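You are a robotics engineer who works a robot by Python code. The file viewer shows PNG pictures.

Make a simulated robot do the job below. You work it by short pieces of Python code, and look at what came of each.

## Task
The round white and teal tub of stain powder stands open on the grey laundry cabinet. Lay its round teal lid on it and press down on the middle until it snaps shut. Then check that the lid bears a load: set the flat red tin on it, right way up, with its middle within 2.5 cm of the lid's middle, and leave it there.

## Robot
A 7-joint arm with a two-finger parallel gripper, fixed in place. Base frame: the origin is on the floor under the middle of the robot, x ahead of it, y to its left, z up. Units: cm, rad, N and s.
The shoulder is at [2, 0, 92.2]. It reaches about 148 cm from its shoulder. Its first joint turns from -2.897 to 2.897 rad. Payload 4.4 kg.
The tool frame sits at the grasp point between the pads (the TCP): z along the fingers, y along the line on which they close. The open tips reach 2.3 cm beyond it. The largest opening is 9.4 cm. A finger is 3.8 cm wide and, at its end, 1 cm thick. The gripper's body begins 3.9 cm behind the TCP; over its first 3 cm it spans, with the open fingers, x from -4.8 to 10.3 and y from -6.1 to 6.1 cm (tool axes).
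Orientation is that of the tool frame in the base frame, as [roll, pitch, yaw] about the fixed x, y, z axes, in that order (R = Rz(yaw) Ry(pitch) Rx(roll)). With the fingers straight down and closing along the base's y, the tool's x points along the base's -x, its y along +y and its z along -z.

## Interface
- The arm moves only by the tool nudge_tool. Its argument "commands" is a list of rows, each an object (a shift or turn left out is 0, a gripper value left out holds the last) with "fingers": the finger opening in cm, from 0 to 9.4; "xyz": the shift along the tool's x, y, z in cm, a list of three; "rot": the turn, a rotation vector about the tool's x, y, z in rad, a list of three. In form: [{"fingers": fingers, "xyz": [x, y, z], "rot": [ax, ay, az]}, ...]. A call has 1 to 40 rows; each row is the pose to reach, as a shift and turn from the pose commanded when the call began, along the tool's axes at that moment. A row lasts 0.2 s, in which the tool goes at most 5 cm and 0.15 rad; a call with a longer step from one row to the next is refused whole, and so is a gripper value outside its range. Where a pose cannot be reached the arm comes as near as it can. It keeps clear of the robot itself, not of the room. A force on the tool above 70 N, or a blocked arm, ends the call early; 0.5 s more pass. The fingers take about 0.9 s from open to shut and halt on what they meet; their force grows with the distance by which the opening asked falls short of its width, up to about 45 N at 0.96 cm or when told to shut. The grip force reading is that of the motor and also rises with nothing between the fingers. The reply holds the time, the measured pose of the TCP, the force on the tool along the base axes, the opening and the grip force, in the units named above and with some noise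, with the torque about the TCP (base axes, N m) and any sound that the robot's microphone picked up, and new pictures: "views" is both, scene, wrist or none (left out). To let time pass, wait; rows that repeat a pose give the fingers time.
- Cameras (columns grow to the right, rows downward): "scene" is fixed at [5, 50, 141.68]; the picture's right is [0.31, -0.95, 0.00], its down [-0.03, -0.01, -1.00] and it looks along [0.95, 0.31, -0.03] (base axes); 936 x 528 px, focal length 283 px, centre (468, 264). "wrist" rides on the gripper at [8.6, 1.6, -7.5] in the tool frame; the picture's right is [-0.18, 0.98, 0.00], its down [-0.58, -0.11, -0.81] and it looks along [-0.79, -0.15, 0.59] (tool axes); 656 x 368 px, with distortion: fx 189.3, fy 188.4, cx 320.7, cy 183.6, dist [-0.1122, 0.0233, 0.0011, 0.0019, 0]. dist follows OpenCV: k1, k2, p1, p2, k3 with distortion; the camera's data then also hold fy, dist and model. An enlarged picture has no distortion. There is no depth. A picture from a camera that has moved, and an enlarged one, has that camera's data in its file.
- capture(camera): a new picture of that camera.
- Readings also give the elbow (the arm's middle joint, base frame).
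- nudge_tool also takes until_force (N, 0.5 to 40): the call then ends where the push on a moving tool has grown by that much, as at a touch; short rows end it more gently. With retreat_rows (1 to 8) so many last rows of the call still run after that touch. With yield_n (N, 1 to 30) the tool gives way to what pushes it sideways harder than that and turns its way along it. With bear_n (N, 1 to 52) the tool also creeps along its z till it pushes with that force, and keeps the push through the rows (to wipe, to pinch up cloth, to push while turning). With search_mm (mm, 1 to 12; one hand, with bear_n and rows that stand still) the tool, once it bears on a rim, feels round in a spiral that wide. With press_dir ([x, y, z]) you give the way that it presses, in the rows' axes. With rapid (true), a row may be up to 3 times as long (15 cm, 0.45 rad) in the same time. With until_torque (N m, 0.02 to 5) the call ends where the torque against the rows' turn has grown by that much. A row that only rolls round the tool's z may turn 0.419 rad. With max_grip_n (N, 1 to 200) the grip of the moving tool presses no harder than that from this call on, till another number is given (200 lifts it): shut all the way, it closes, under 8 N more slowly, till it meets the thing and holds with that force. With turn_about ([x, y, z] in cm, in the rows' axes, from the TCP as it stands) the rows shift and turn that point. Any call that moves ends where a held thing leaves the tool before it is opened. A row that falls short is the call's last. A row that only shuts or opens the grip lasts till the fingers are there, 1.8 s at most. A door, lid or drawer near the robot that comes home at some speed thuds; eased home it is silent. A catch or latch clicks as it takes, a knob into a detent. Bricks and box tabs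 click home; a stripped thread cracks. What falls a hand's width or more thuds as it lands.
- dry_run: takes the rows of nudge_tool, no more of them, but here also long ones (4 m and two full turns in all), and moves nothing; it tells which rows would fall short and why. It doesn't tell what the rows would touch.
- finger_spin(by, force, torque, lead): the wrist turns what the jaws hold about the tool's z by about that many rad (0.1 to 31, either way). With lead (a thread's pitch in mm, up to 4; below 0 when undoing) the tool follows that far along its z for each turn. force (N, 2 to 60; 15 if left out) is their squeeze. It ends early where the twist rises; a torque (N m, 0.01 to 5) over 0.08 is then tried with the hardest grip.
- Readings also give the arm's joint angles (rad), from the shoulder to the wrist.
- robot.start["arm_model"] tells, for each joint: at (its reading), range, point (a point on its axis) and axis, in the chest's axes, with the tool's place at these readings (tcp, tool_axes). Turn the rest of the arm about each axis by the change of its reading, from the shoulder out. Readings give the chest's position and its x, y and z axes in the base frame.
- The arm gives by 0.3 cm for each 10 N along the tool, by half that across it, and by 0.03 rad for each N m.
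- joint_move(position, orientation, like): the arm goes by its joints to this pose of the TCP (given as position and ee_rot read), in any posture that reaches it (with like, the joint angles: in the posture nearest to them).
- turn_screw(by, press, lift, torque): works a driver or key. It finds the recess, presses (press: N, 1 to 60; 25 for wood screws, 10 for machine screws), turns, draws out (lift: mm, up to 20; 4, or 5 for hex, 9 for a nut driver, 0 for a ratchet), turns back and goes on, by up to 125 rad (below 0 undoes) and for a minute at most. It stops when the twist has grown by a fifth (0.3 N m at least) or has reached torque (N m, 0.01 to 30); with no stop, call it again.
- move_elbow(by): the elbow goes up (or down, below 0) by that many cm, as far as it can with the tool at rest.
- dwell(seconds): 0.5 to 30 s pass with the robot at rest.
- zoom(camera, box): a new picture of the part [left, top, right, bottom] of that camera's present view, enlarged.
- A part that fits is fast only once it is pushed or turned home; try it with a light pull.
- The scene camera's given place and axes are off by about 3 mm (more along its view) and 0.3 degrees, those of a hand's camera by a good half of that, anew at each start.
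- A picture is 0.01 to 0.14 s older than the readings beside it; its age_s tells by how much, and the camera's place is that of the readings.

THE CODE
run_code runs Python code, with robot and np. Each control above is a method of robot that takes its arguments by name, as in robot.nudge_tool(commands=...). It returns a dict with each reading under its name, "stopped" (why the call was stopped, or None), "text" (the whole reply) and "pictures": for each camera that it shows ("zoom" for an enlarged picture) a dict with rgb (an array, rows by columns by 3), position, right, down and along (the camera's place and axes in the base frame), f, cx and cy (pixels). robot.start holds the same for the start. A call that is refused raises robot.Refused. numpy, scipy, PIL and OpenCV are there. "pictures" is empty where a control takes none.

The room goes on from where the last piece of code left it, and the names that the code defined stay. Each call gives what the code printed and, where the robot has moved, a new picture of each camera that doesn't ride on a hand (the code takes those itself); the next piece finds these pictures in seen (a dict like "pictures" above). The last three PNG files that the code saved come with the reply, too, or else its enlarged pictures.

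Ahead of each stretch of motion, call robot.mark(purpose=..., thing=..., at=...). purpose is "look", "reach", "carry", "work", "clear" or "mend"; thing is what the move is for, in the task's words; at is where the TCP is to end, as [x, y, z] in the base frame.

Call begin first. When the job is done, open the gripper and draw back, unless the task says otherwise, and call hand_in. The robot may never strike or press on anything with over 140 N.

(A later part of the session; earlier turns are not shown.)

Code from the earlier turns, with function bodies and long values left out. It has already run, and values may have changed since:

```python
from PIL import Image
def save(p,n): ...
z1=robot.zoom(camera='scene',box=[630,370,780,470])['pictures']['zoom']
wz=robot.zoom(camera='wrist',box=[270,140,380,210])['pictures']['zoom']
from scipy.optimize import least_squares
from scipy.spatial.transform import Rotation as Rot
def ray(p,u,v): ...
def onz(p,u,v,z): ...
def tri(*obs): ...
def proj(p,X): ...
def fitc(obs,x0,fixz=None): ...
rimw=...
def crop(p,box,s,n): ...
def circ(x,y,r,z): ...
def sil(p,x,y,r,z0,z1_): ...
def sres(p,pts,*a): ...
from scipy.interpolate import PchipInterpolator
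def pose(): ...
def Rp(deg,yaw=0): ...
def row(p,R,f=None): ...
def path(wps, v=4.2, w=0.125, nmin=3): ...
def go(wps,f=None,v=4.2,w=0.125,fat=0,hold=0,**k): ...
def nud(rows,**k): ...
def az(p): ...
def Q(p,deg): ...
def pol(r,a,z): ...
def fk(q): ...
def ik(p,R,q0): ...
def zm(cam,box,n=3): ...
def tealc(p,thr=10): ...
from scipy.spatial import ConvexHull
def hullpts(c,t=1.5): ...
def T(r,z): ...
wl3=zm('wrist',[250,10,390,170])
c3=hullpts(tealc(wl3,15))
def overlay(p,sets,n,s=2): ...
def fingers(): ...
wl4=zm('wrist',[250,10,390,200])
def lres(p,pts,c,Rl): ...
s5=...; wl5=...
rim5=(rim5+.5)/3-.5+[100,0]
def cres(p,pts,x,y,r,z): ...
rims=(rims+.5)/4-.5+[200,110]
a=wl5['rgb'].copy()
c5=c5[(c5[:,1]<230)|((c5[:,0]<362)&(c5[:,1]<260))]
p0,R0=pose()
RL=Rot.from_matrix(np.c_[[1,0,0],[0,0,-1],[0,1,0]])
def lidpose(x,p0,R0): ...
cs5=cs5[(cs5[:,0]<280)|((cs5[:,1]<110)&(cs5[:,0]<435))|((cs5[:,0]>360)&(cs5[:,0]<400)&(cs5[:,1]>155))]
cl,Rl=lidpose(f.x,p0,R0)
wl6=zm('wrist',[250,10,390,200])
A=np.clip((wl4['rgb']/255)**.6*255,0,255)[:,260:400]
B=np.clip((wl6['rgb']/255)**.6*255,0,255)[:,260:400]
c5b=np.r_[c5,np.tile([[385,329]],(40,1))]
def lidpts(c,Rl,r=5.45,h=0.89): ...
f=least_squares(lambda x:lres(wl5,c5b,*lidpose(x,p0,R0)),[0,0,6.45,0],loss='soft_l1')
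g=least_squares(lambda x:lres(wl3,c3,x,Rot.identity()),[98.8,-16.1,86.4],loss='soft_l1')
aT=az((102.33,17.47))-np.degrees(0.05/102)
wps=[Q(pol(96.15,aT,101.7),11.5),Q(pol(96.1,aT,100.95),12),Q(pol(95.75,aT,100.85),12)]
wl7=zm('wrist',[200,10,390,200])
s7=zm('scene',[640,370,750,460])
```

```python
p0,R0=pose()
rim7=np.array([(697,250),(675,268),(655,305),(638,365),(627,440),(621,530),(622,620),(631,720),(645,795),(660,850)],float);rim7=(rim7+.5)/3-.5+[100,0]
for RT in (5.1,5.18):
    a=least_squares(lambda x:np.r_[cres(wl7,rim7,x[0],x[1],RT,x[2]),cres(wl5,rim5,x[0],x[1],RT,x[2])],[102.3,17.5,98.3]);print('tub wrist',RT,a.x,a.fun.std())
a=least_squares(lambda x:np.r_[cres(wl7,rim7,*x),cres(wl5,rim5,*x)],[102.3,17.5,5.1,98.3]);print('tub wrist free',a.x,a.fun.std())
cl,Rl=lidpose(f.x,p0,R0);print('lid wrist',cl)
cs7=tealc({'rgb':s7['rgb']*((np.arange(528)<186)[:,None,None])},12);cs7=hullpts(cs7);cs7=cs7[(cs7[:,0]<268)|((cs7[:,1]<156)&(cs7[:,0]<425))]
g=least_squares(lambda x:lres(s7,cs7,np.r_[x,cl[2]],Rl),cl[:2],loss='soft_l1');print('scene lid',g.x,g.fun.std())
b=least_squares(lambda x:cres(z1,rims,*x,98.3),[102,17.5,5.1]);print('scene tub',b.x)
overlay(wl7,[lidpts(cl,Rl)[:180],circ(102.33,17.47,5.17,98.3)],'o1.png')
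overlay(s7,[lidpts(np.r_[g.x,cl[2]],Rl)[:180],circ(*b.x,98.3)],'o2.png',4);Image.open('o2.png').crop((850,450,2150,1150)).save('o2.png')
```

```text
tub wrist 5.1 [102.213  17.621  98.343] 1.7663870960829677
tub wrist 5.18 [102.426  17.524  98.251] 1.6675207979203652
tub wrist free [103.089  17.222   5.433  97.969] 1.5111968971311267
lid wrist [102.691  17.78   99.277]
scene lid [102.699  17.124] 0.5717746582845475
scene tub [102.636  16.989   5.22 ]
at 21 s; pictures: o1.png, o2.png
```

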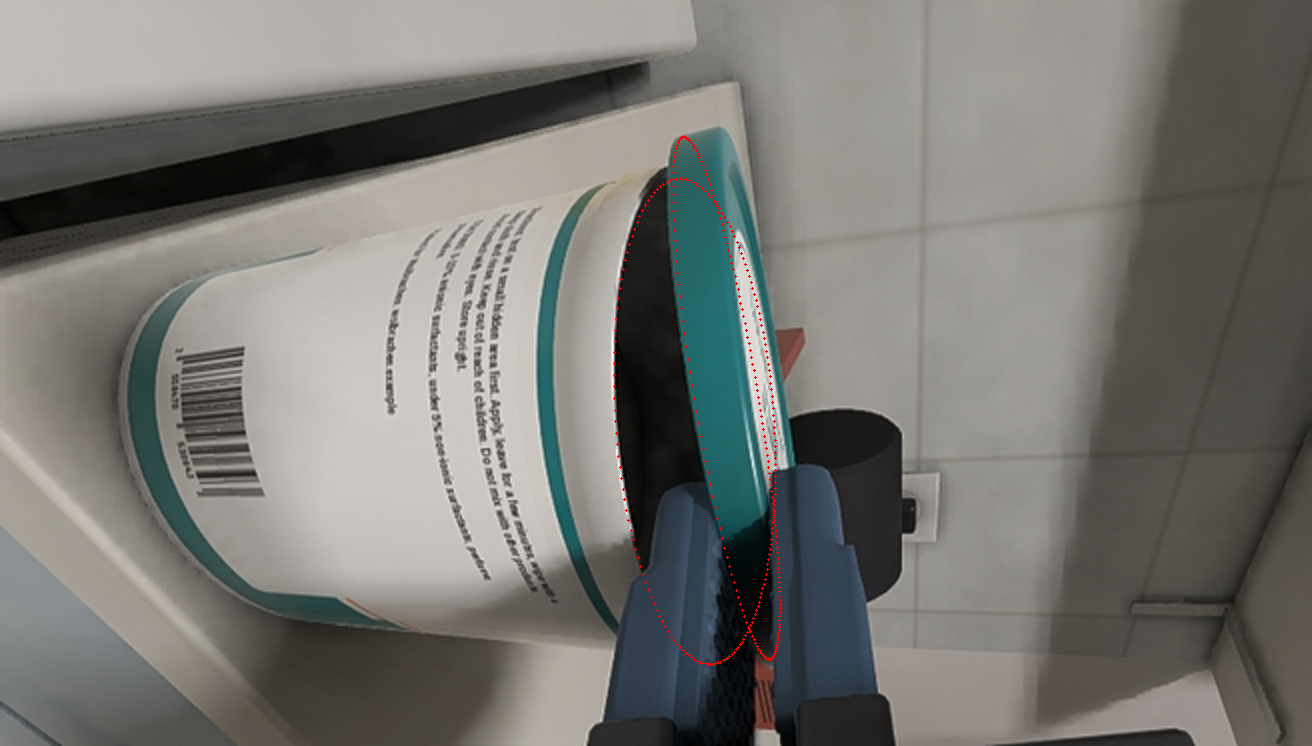

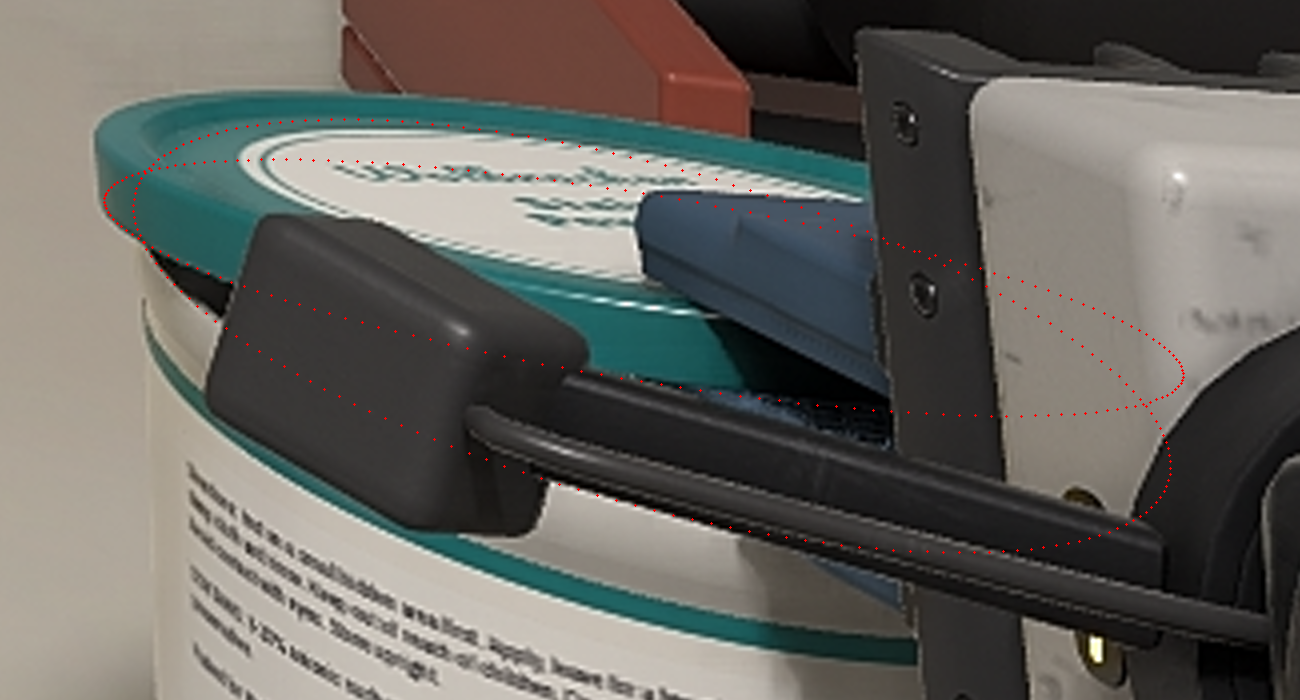

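```python
p0,R0=pose();u=pol(1,aT,0)-[2,0,0];lat=np.cross([0,0,1],u)
end=p0-4*u+[0,0,-0.3]-0.08*lat
robot.mark(purpose='clear',thing='round teal lid',at=[float(v) for v in end])
rows=[row(p0,R0,1.5),row(p0,R0,1.5)]
for s in [0.1,0.25,0.4,0.6,0.8,1.0,1.15,1.3,1.45,1.6,1.8,2.1,2.6,3.3,4.0]:
    rows.append(row(p0-s*u+[0,0,-min(0.3,0.15*s)]-min(s,0.4)*0.2*lat,R0,1.5))
r=nud(rows)
wl8=zm('wrist',[200,0,390,190]);crop(wl8,(100,0,500,373),3,'wl8.png')
s8=zm('scene',[640,370,750,460]);save(s8,'s8.png')
```

```text
17 rows
 time_s: 25.2
position: [92.36, 15.84, 100.62]
ee_rot: [1.78, -0.001, 1.744]
force: [-0.6, -0.3, -0.5]
ft_torque: [0.0, 0.03, -0.01]
gripper_width: 1.45
grasp_force: 0.0
joint angles: [-0.173, 0.138, 0.562, 1.733, 0.002, -0.653, 1.569]
elbow: [31.87, 4.97, 148.29]
joints allow a turn about the tool's z of: [1.396, -4.538]

{'stopped': None, "joints allow a turn about the tool's z of": [1.396, -4.538]}
at 25 s; pictures: scene, wl8.png, s8.png
```

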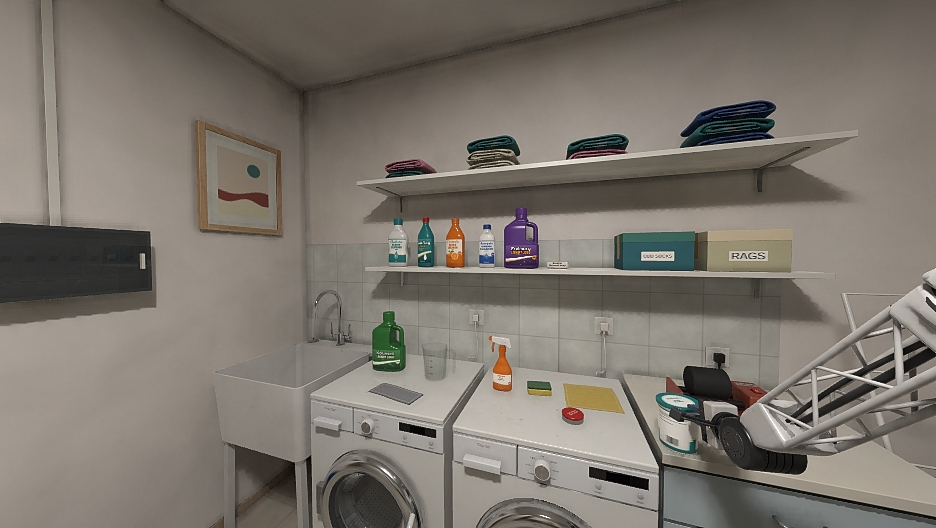

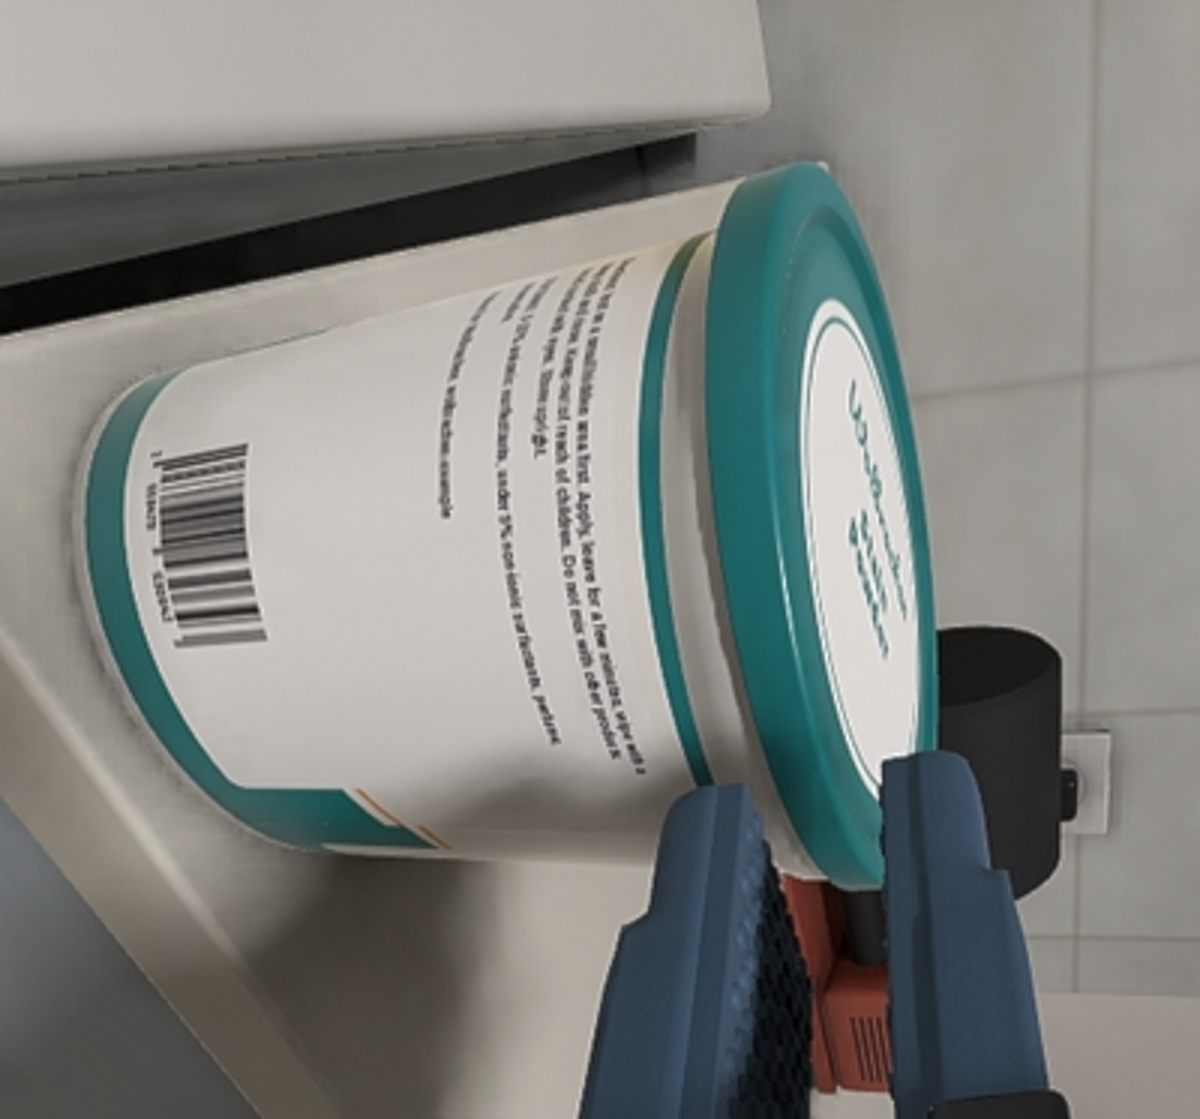

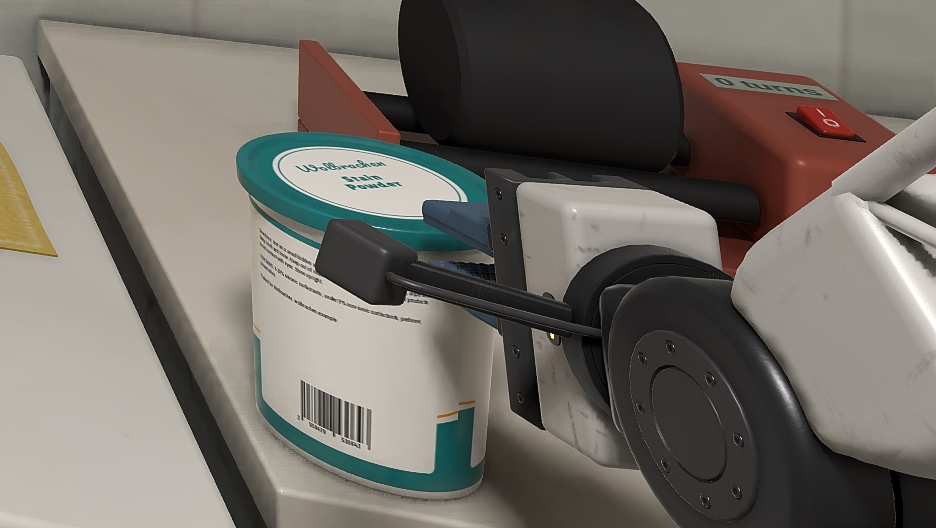

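```python
def wzm(box,n=12):
    ims=[robot.zoom(camera='wrist',box=box)['pictures']['zoom'] for i in range(n)]
    z=dict(ims[0])
    for k in ('rgb','position','right','down','along'): z[k]=np.mean([i[k] for i in ims],0)
    print('pose spread',np.std([i['position'] for i in ims],0),np.std([i['along'] for i in ims],0))
    return z
wl8=wzm([200,0,390,190],6)
a=wl8['rgb'].copy();a[:,:333]=0;a[235:,:340]=0;a[70:84,:337]=0
c8=hullpts(tealc({'rgb':a},15),1.0);c8=c8[~((c8[:,1]>247)&(c8[:,0]>391))]
def lp(x): return x[:3],Rot.from_rotvec([x[3],x[4],0])
f8=least_squares(lambda x:lres(wl8,c8,*lp(x)),[102.3,17.5,98.6,0,0],loss='soft_l1');print('lid',f8.x,f8.fun.std())
# lower edge of the teal stripe, and the tub's outline
def cc(P): return (np.array(P,float)+.5)/3-.5+[100,0]
st5=cc([(420,307),(395,327),(372,362),(354,410),(343,470),(340,530),(344,610),(358,690),(382,770),(415,845),(455,908),(495,948),(525,963)])
st8=cc([(695,236),(675,255),(657,295),(645,350),(639,420),(638,490),(643,570),(656,650),(674,725),(693,783)])
for RT in (5.05,5.1,5.15):
    for p,s in ((wl5,st5),(wl8,st8)):
        a=least_squares(lambda x:cres(p,s,x[0],x[1],RT,x[2]),[102.3,17.5,97]);print(RT,a.x,a.fun.std())
overlay(wl8,[lidpts(*lp(f8.x))[:180],lidpts(*lp(f8.x))[-180:],circ(a.x[0],a.x[1],RT,a.x[2]),circ(a.x[0],a.x[1],5.18,98.3)],'o1.png',4);Image.open('o1.png').crop((900,150,1900,1300)).save('o1.png')
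cs8=tealc({'rgb':s8['rgb']*((np.arange(528)<192)[:,None,None])},12);cs8=hullpts(cs8);cs8=cs8[(cs8[:,1]<190)&(cs8[:,0]<480)]
g=least_squares(lambda x:lres(s8,cs8,np.r_[x,f8.x[2]],lp(f8.x)[1]),cl[:2],loss='soft_l1');print('scene lid',g.x,g.fun.std())
crop(s8,(220,110,520,300),4,'c2.png')
```

```text
pose spread [0. 0. 0.] [0. 0. 0.]
lid [102.348  17.78   98.783  -0.061   0.033] 0.3468532222409495
5.05 [101.997  17.51   97.074] 0.5959343949693027
5.05 [102.051  17.674  97.177] 0.1356824857285013
5.1 [102.143  17.449  96.991] 0.5959343949634702
5.1 [102.228  17.619  97.111] 0.13568248577537934
5.15 [102.288  17.388  96.908] 0.5959343949629503
5.15 [102.406  17.564  97.046] 0.135682485777271
scene lid [102.167  17.267] 0.5533532831183958
at 25 s; pictures: o1.png, c2.png
```

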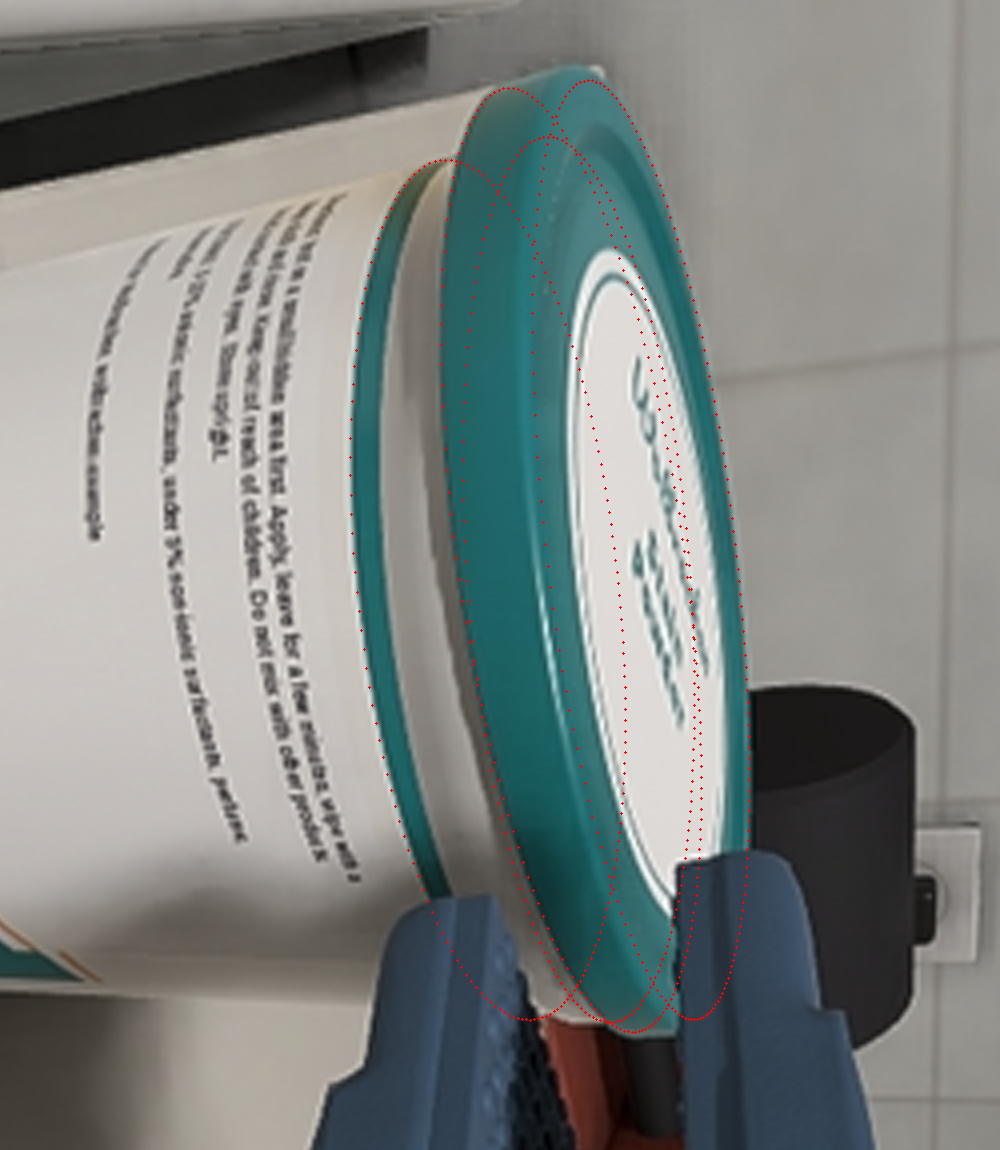

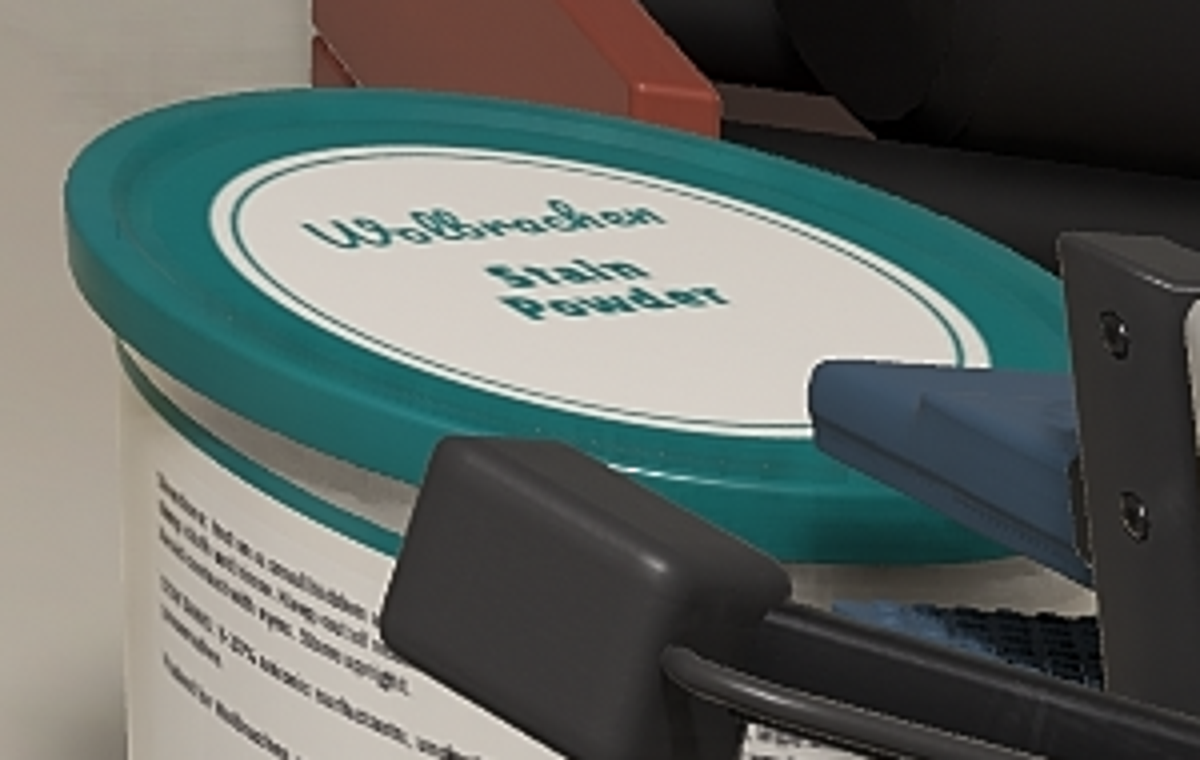

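```python
C=np.array([102.3,17.5,0]);dn=np.array([np.cos(np.radians(62)),np.sin(np.radians(62)),0])
p0,R0=pose();pe=C+7.6*dn+[0,0,103.8]
fp=PchipInterpolator([0,0.3,0.7,1],[p0,pol(93.5,aT,104.8),pol(101.5,11.6,106),pe])
n=16;sp=np.array([min(1,(i+1)/3,(n-i)/3) for i in range(n)]);us=np.cumsum(sp)/sp.sum()
roll=-(62-az(pe))
pl=[(fp(s),Rp(12+78*s,az(fp(s)))*Rot.from_euler('z',roll*s,degrees=True)) for s in us]
print(pl[-1][1].as_matrix())
rows=[row(p,R,0.0 if i>5 else None) for i,(p,R) in enumerate(pl)]
print(robot.dry_run(commands=rows)['text'])
for p,R in pl:
    o=p+R.apply([[sx,sy,sz] for sx,sy,sz in [(1.9,-1.75,2.3),(-1.9,-1.75,2.3),(-4.8,-6.1,-3.9),(10.3,-6.1,-3.9),(2,-6.1,-3.9)]])
    print(np.round(np.hypot(np.maximum(np.linalg.norm(o[:,:2]-C[:2],axis=1)-5.6,0),np.maximum(o[:,2]-99.6,0)),1))
```

```text
[[-0.883  0.469  0.   ]
 [ 0.469  0.883  0.   ]
 [-0.     0.    -1.   ]]
every row is in reach
[ 2.9  2.8 10.4 12.9  9.8]
[ 2.9  2.8 10.6 13.  10. ]
[ 2.9  3.  10.6 13.  10.1]
[ 3.   3.2 10.6 13.  10. ]
[ 3.1  3.4 10.6 12.9  9.9]
[ 2.9  3.4 10.4 12.6  9.6]
[ 2.7  3.5  9.8 12.2  9. ]
[ 2.8  3.8  9.1 11.6  8.3]
[ 3.   4.   8.7 11.   7.8]
[ 3.2  4.1  8.7 10.6  7.6]
[ 3.3  4.1  9.1 10.3  7.9]
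[ 3.2  3.9  9.4 10.2  8.2]
[2.9 3.4 9.3 9.9 8.4]
[2.5 2.7 8.8 9.7 8.3]
[2.1 2.2 8.4 9.5 8.2]
[2.  2.  8.1 9.4 8.1]
at 25 s; pictures: scene
```

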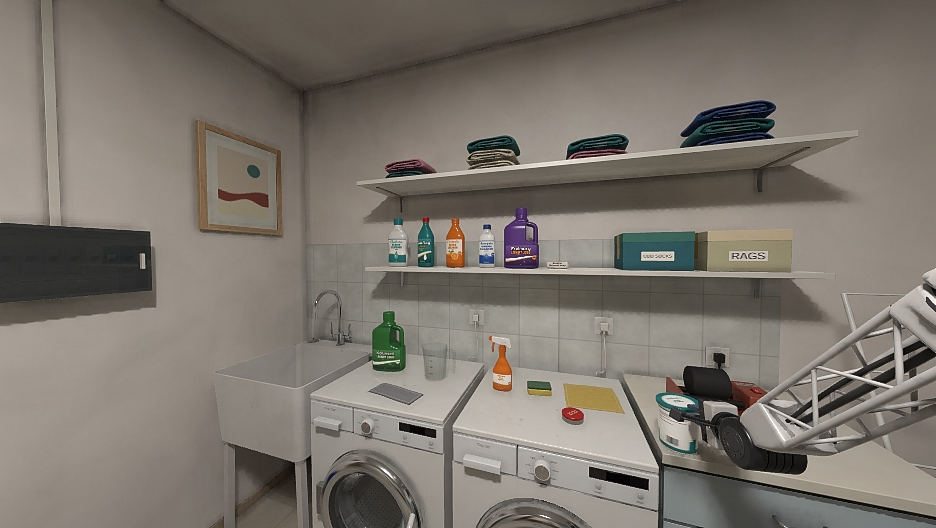

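```python
robot.mark(purpose='reach',thing='round teal lid',at=[float(v) for v in C+7.4*dn+[0,0,100]])
RV=pl[-1][1]
r=nud(rows)
w9=robot.capture(camera='wrist')['pictures']['wrist'];crop(w9,(0,0,656,368),2,'w9.png')
s9=zm('scene',[640,370,750,460]);save(s9,'s9.png');crop(s9,(220,110,520,300),4,'c2.png')
```

```text
16 rows
 time_s: 28.8
position: [106.0, 24.17, 103.69]
ee_rot: [-3.139, -0.003, 2.654]
force: [0.5, -0.4, 0.0]
ft_torque: [0.02, 0.0, -0.04]
gripper_width: 0.0
grasp_force: 15.6
joint angles: [-0.229, 0.614, 0.182, 1.155, 0.0, 1.196, 0.717]
elbow: [47.86, 10.69, 139.95]
joints allow a turn about the tool's z of: [2.269, -3.665]

{'stopped': None, "joints allow a turn about the tool's z of": [2.269, -3.665]}
at 29 s; pictures: scene, w9.png, s9.png, c2.png
```

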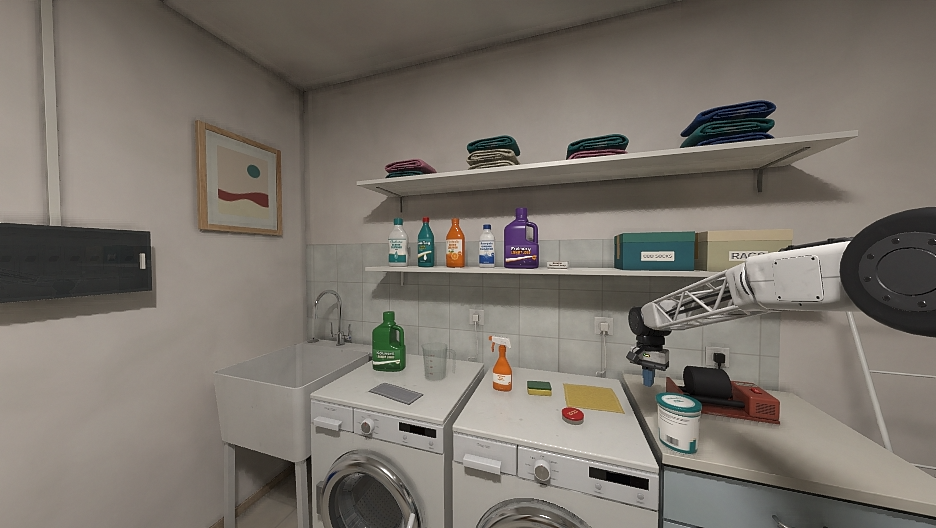

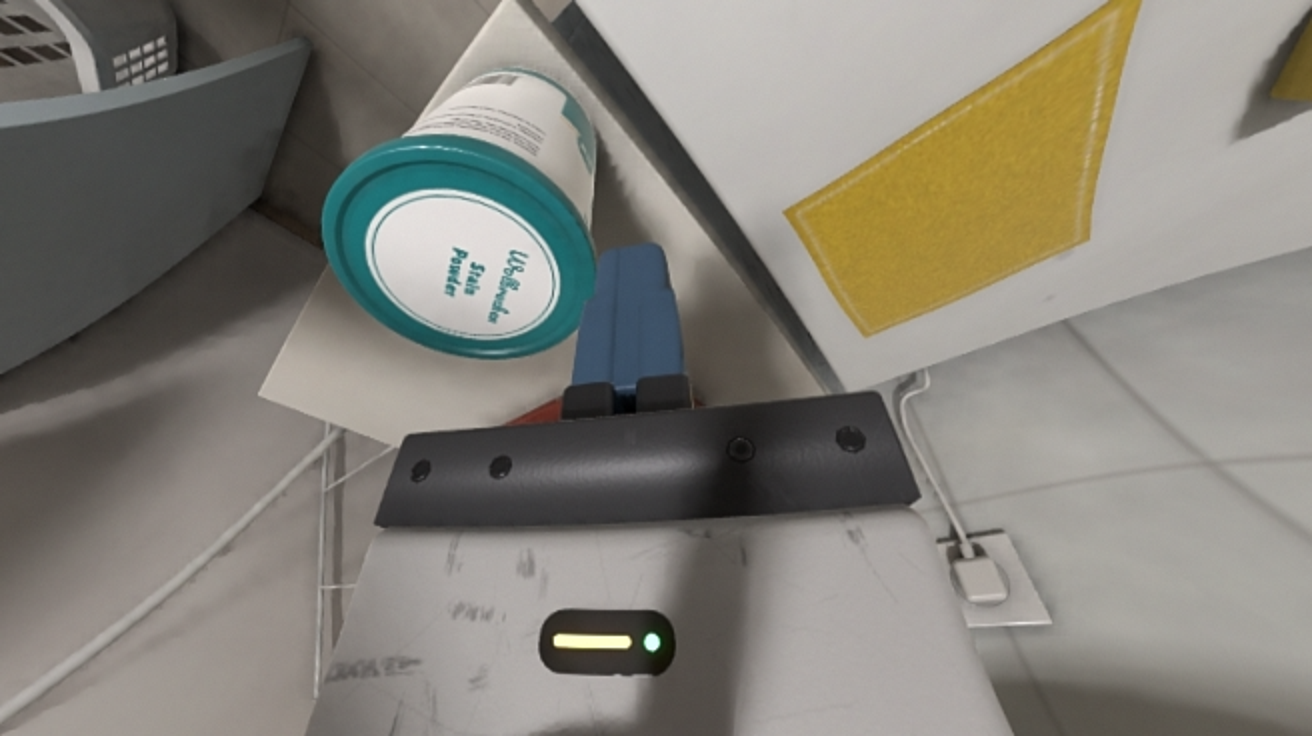

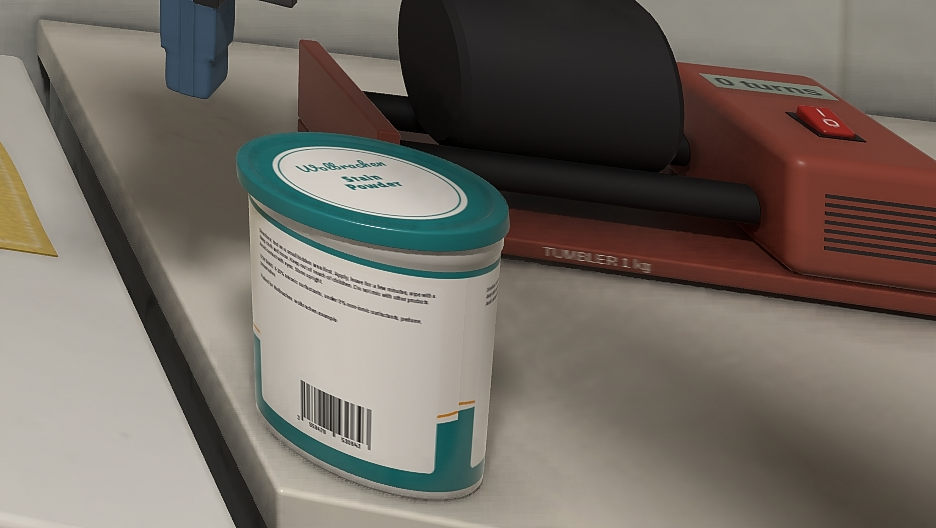

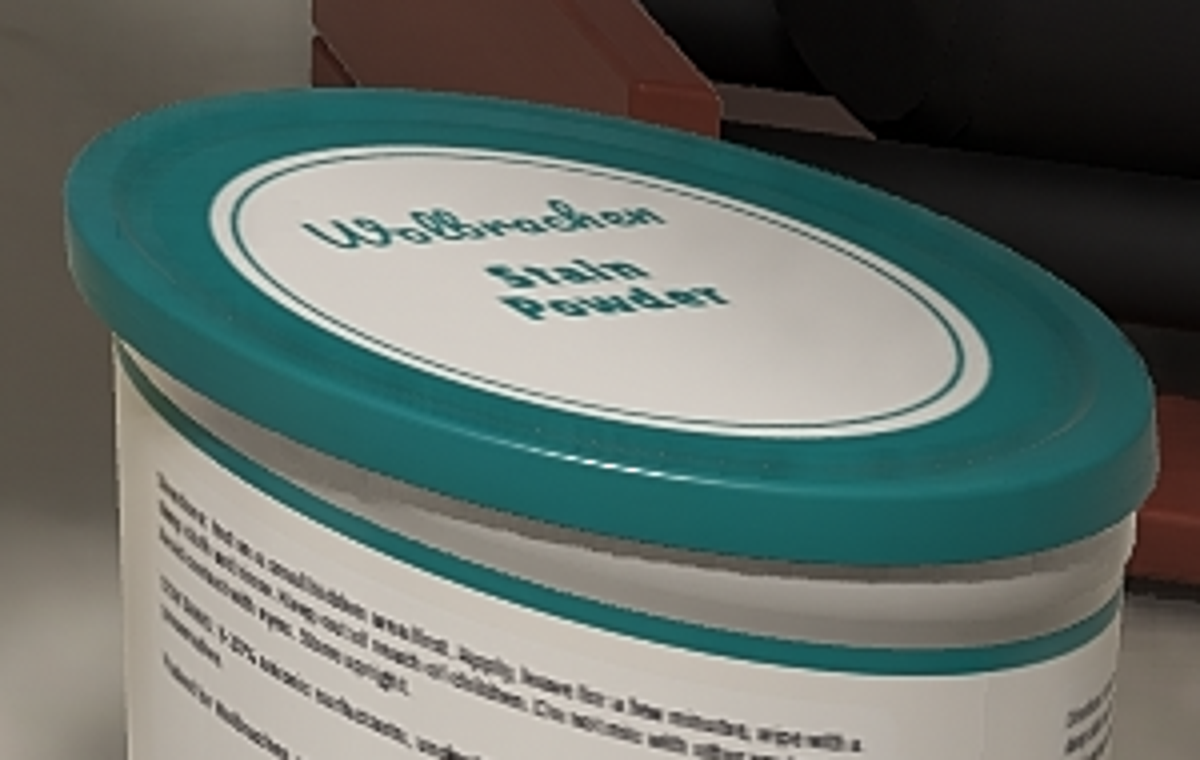

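```python
def scene_lid(s,show=None):
    a=s['rgb'].copy();uu,vv=np.meshgrid(np.arange(936),np.arange(528))
    lim=np.interp(uu,[230,249,260,300,350,400,450,490,515],[192,193,202,227,246,257,259,252,243]);a[vv>lim]=0
    c=hullpts(tealc({'rgb':a},14),1.0)
    g=least_squares(lambda x:np.r_[lres(s,c,*lp(np.r_[x[:2],98.7,x[2:]]))],[102.3,17.2,0,0],loss='soft_l1');print('scene lid z98.7',g.x,g.fun.std())
    g2=least_squares(lambda x:np.r_[lres(s,c,*lp(x))],[102.3,17.2,98.7,0,0],loss='soft_l1');print('free',g2.x,g2.fun.std())
    return c,g
c9s,g=scene_lid(s9)
print('scene tub',b.x)
wl9=zm('wrist',[140,20,340,190],2)
a=wl9['rgb'].copy();c9=hullpts(tealc({'rgb':a},15),1.0)
f9=least_squares(lambda x:lres(wl9,c9,*lp(x)),[102.3,17.5,98.6,0,0],loss='soft_l1');print('wrist lid',f9.x,f9.fun.std())
overlay(wl9,[lidpts(*lp(f9.x))[:180],lidpts(*lp(f9.x))[-180:],fingers()],'o1.png')
overlay(s9,[lidpts(*lp(np.r_[g.x[:2],98.7,g.x[2:]]))[:180],circ(*b.x,98.3),fingers()],'o2.png',4);Image.open('o2.png').crop((550,150,2150,1250)).save('o2.png')
```

```text
scene lid z98.7 [102.351  17.234  -0.063   0.034] 0.5495876200052919
free [102.592  17.152  98.593  -0.063   0.032] 0.5240492464127726
scene tub [102.636  16.989   5.22 ]
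wrist lid [102.281  17.674  98.806  -0.066   0.03 ] 0.6998602478643801
at 29 s; pictures: o1.png, o2.png
```

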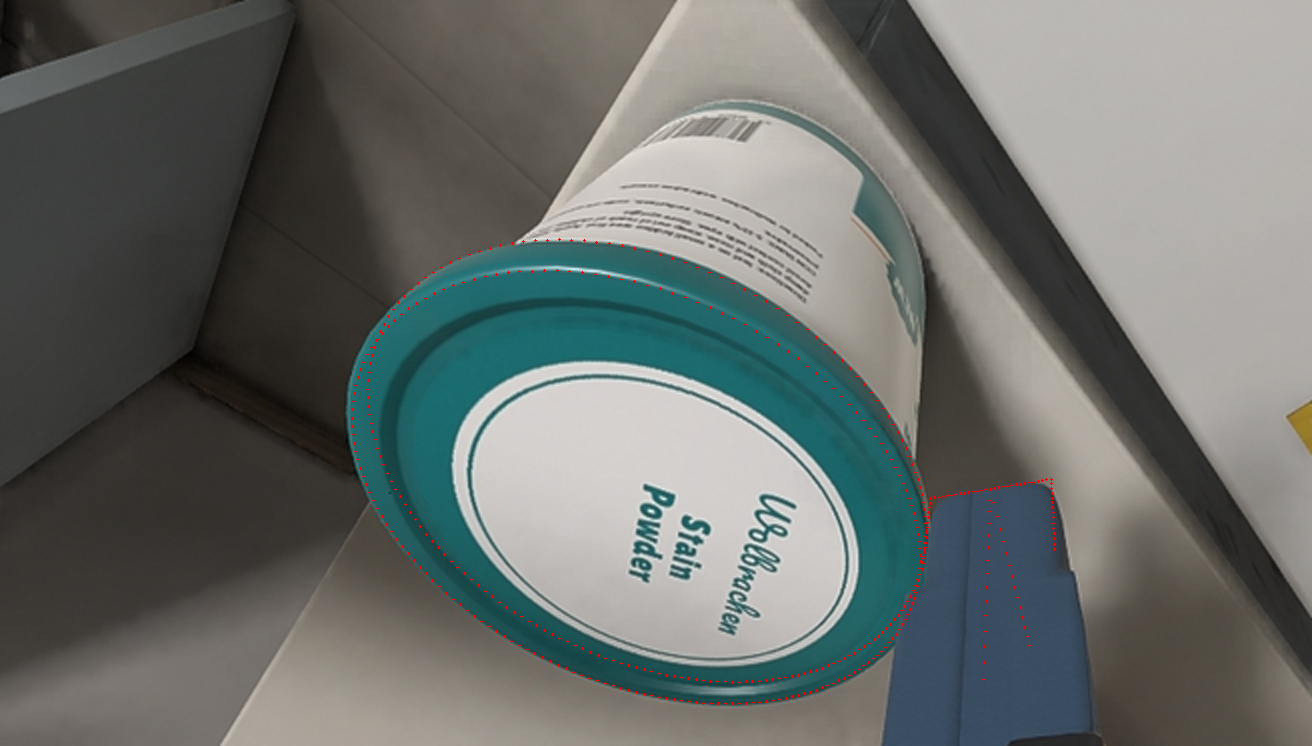

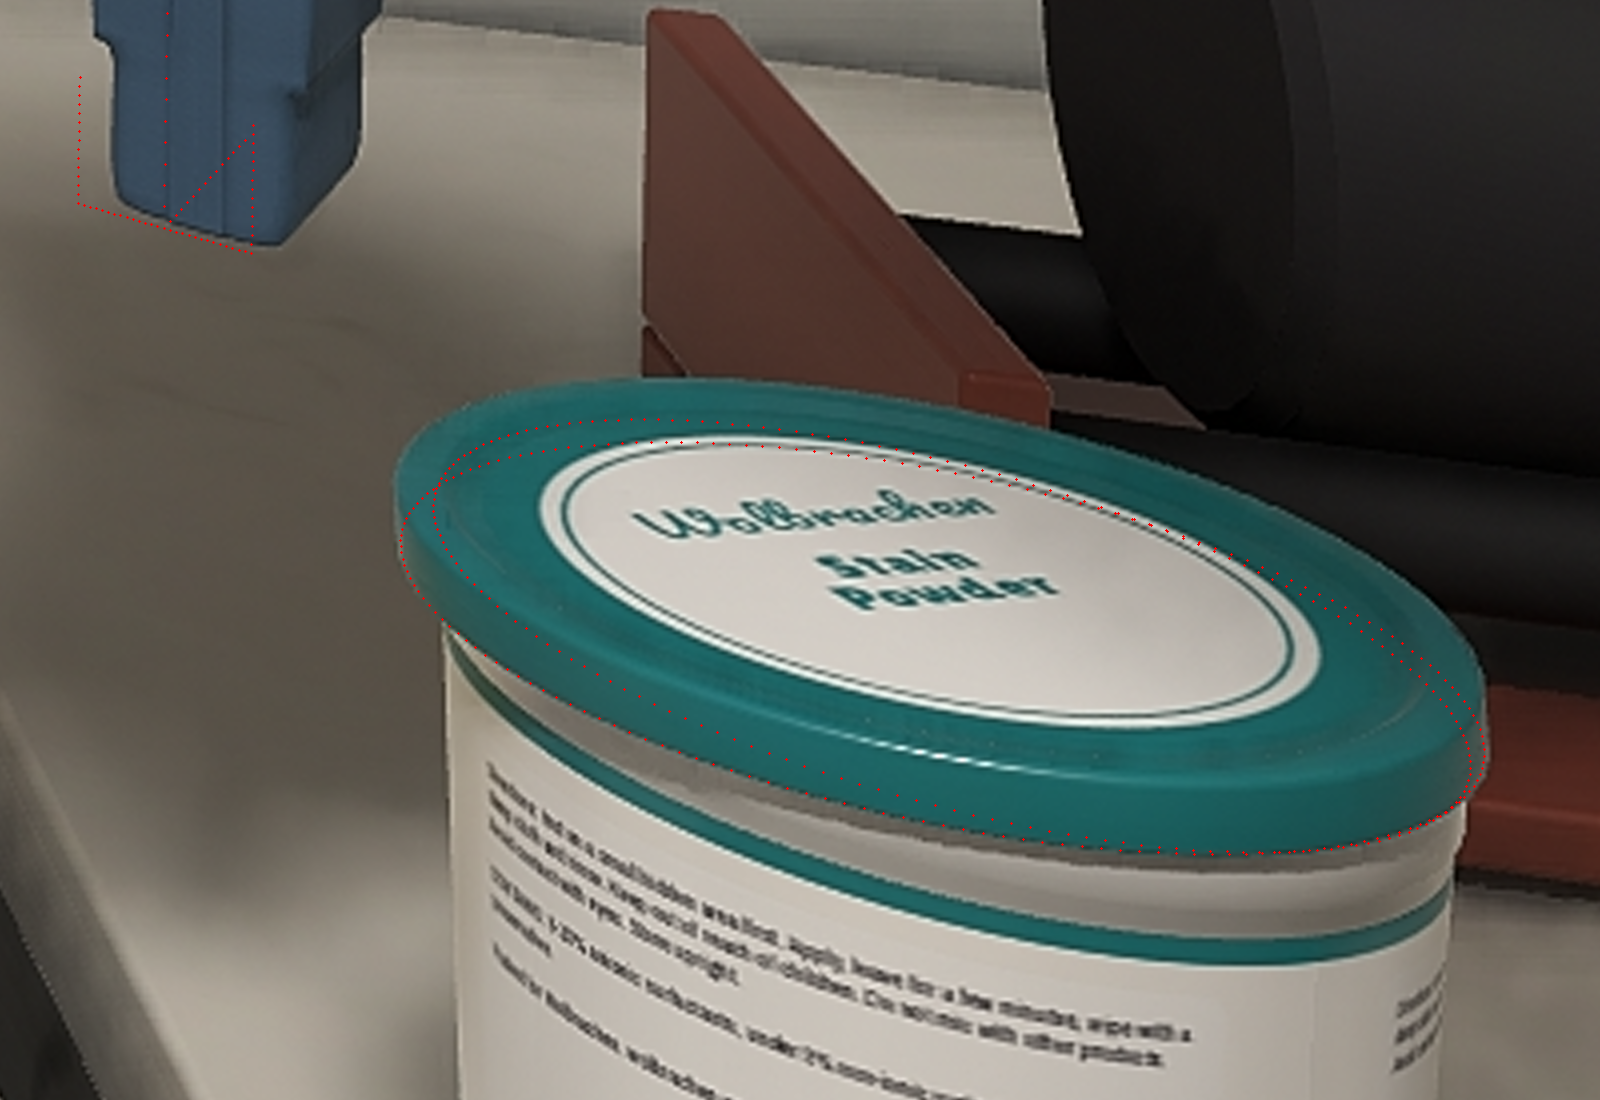

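```python
L=np.array([102.3,17.7,0])
t=(L+6.85*dn+[0,0,100.1],RV)
r=go([(L+7.2*dn+[0,0,101],RV),t],v=1.2)
s10=zm('scene',[640,370,750,460]);crop(s10,(140,60,360,240),5,'c2.png')
wl10=zm('wrist',[140,20,360,210],1)
c10=hullpts(tealc(wl10,15),1.0)
um=c10[:,0].max();c10=c10[c10[:,0]<um-25]
f10=least_squares(lambda x:lres(wl10,c10,*lp(x)),[102.3,17.5,98.6,0,0],loss='soft_l1');print('wrist lid',f10.x,f10.fun.std())
p0,R0=pose();print('gap',(p0-f10.x[:3])@dn-6.47)
overlay(wl10,[lidpts(*lp(f10.x))[:180],fingers()],'o1.png')
```

```text
6 rows
 time_s: 30.3
position: [105.51, 23.73, 100.11]
ee_rot: [3.137, 0.002, 2.65]
force: [0.3, -0.5, 0.6]
ft_torque: [-0.03, 0.03, 0.0]
gripper_width: 0.0
grasp_force: 15.8
joint angles: [-0.225, 0.611, 0.206, 1.183, 0.002, 1.136, 0.714]
elbow: [48.04, 11.03, 139.64]
joints allow a turn about the tool's z of: [2.269, -3.665]

{'stopped': None, "joints allow a turn about the tool's z of": [2.269, -3.665]}
wrist lid [102.094  17.855  98.725  -0.074   0.041] 1.2338762673312174
gap 0.32059959807585425
at 30 s; pictures: scene, c2.png, o1.png
```

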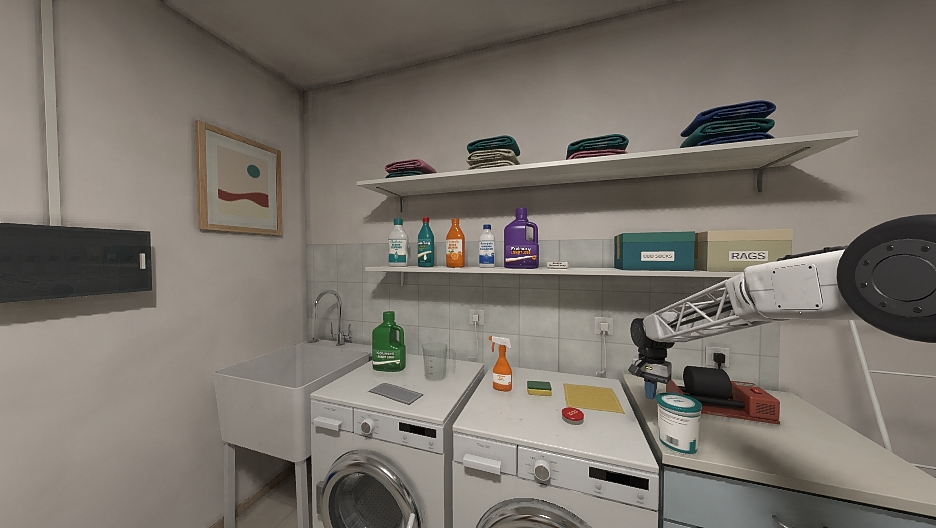

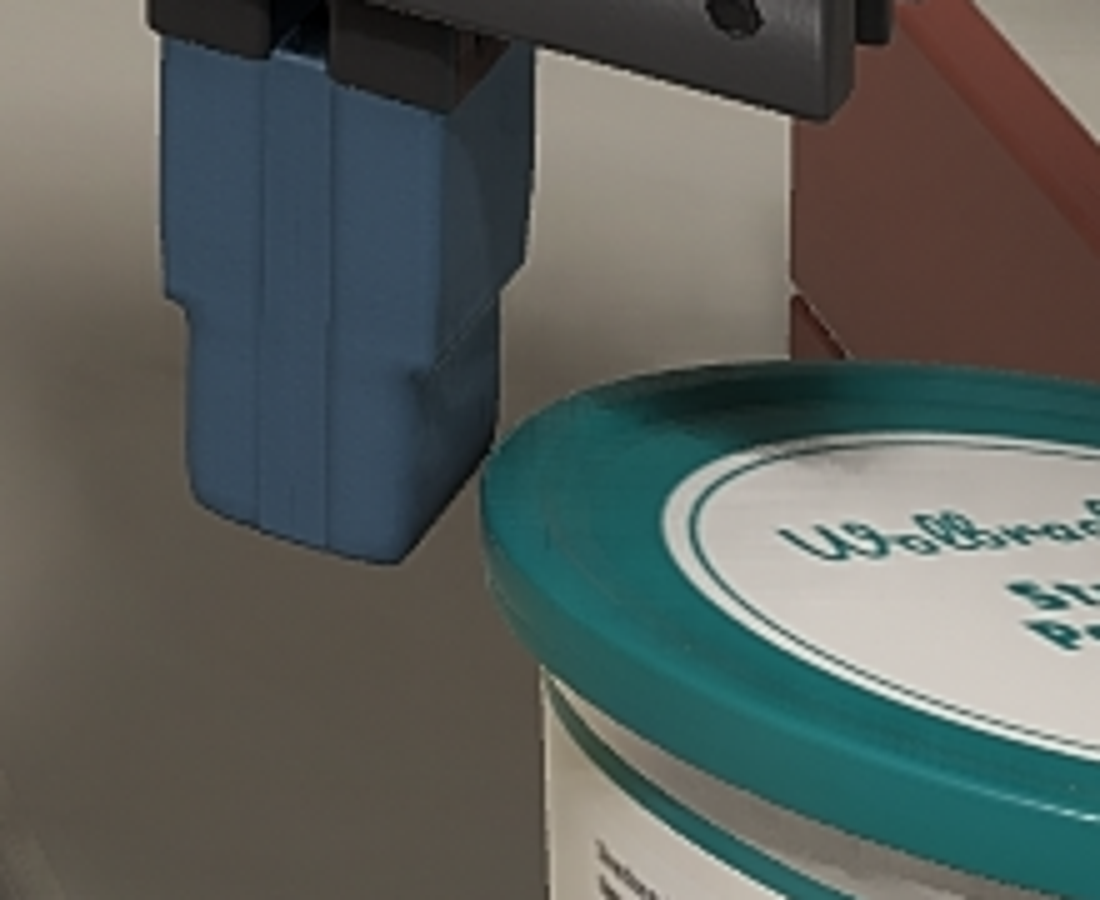

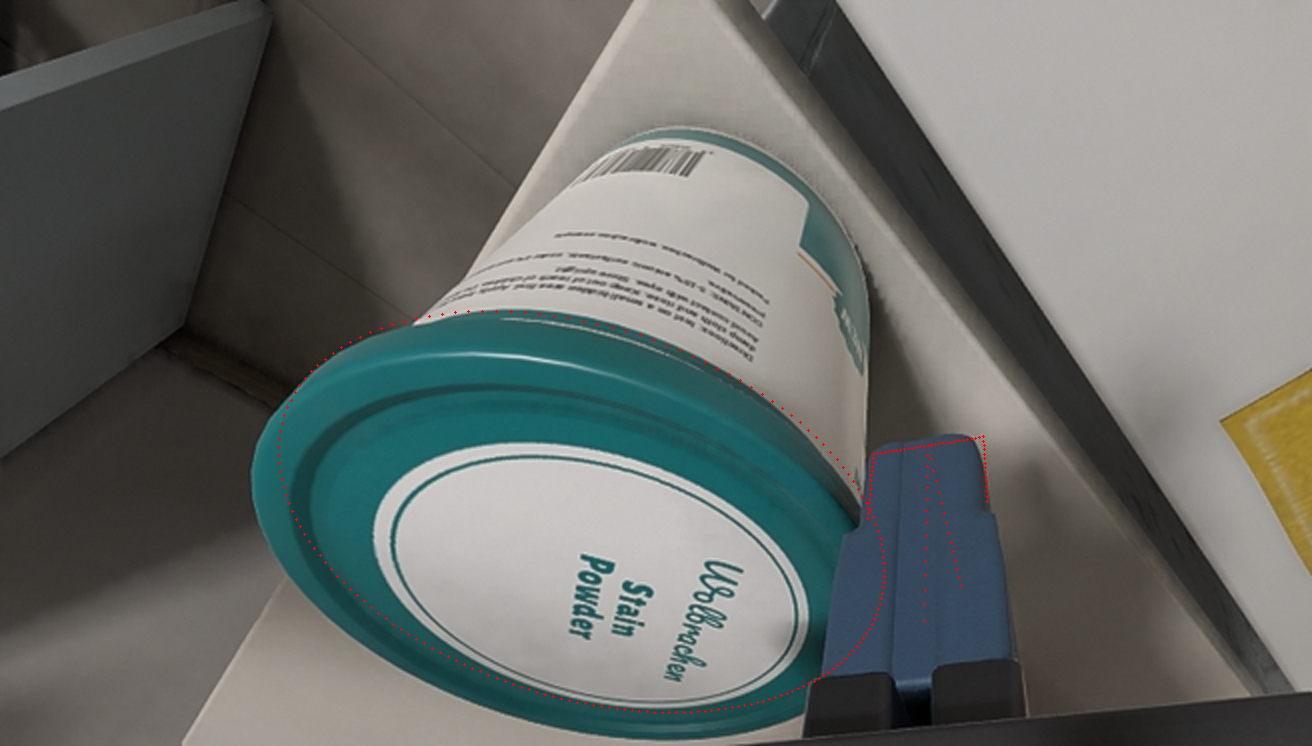

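```python
p0,R0=pose();e=p0-0.52*dn+[0,0,-0.15]
robot.mark(purpose='work',thing='round teal lid',at=[float(v) for v in e])
rows=[row(p0-s*dn+[0,0,-min(0.15,s)],R0) for s in (0.1,0.2,0.28,0.36,0.44,0.52)]
r=nud(rows)
s11=zm('scene',[640,370,750,460]);crop(s11,(140,60,540,510),3,'c2.png')
_=scene_lid(s11)
```

```text
6 rows
 time_s: 31.7
position: [105.35, 23.22, 99.92]
ee_rot: [3.137, 0.002, 2.65]
force: [-0.2, -0.3, 0.6]
ft_torque: [0.0, -0.02, 0.03]
gripper_width: 0.0
grasp_force: 15.7
joint angles: [-0.222, 0.606, 0.211, 1.192, 0.002, 1.129, 0.712]
elbow: [48.1, 10.45, 139.58]
joints allow a turn about the tool's z of: [2.269, -3.665]

{'stopped': None, "joints allow a turn about the tool's z of": [2.269, -3.665]}
scene lid z98.7 [101.82   17.327  -0.02    0.021] 1.331299954668624
free [102.964  16.929  98.189  -0.023   0.014] 1.2170880362716923
at 32 s; pictures: scene, c2.png
```

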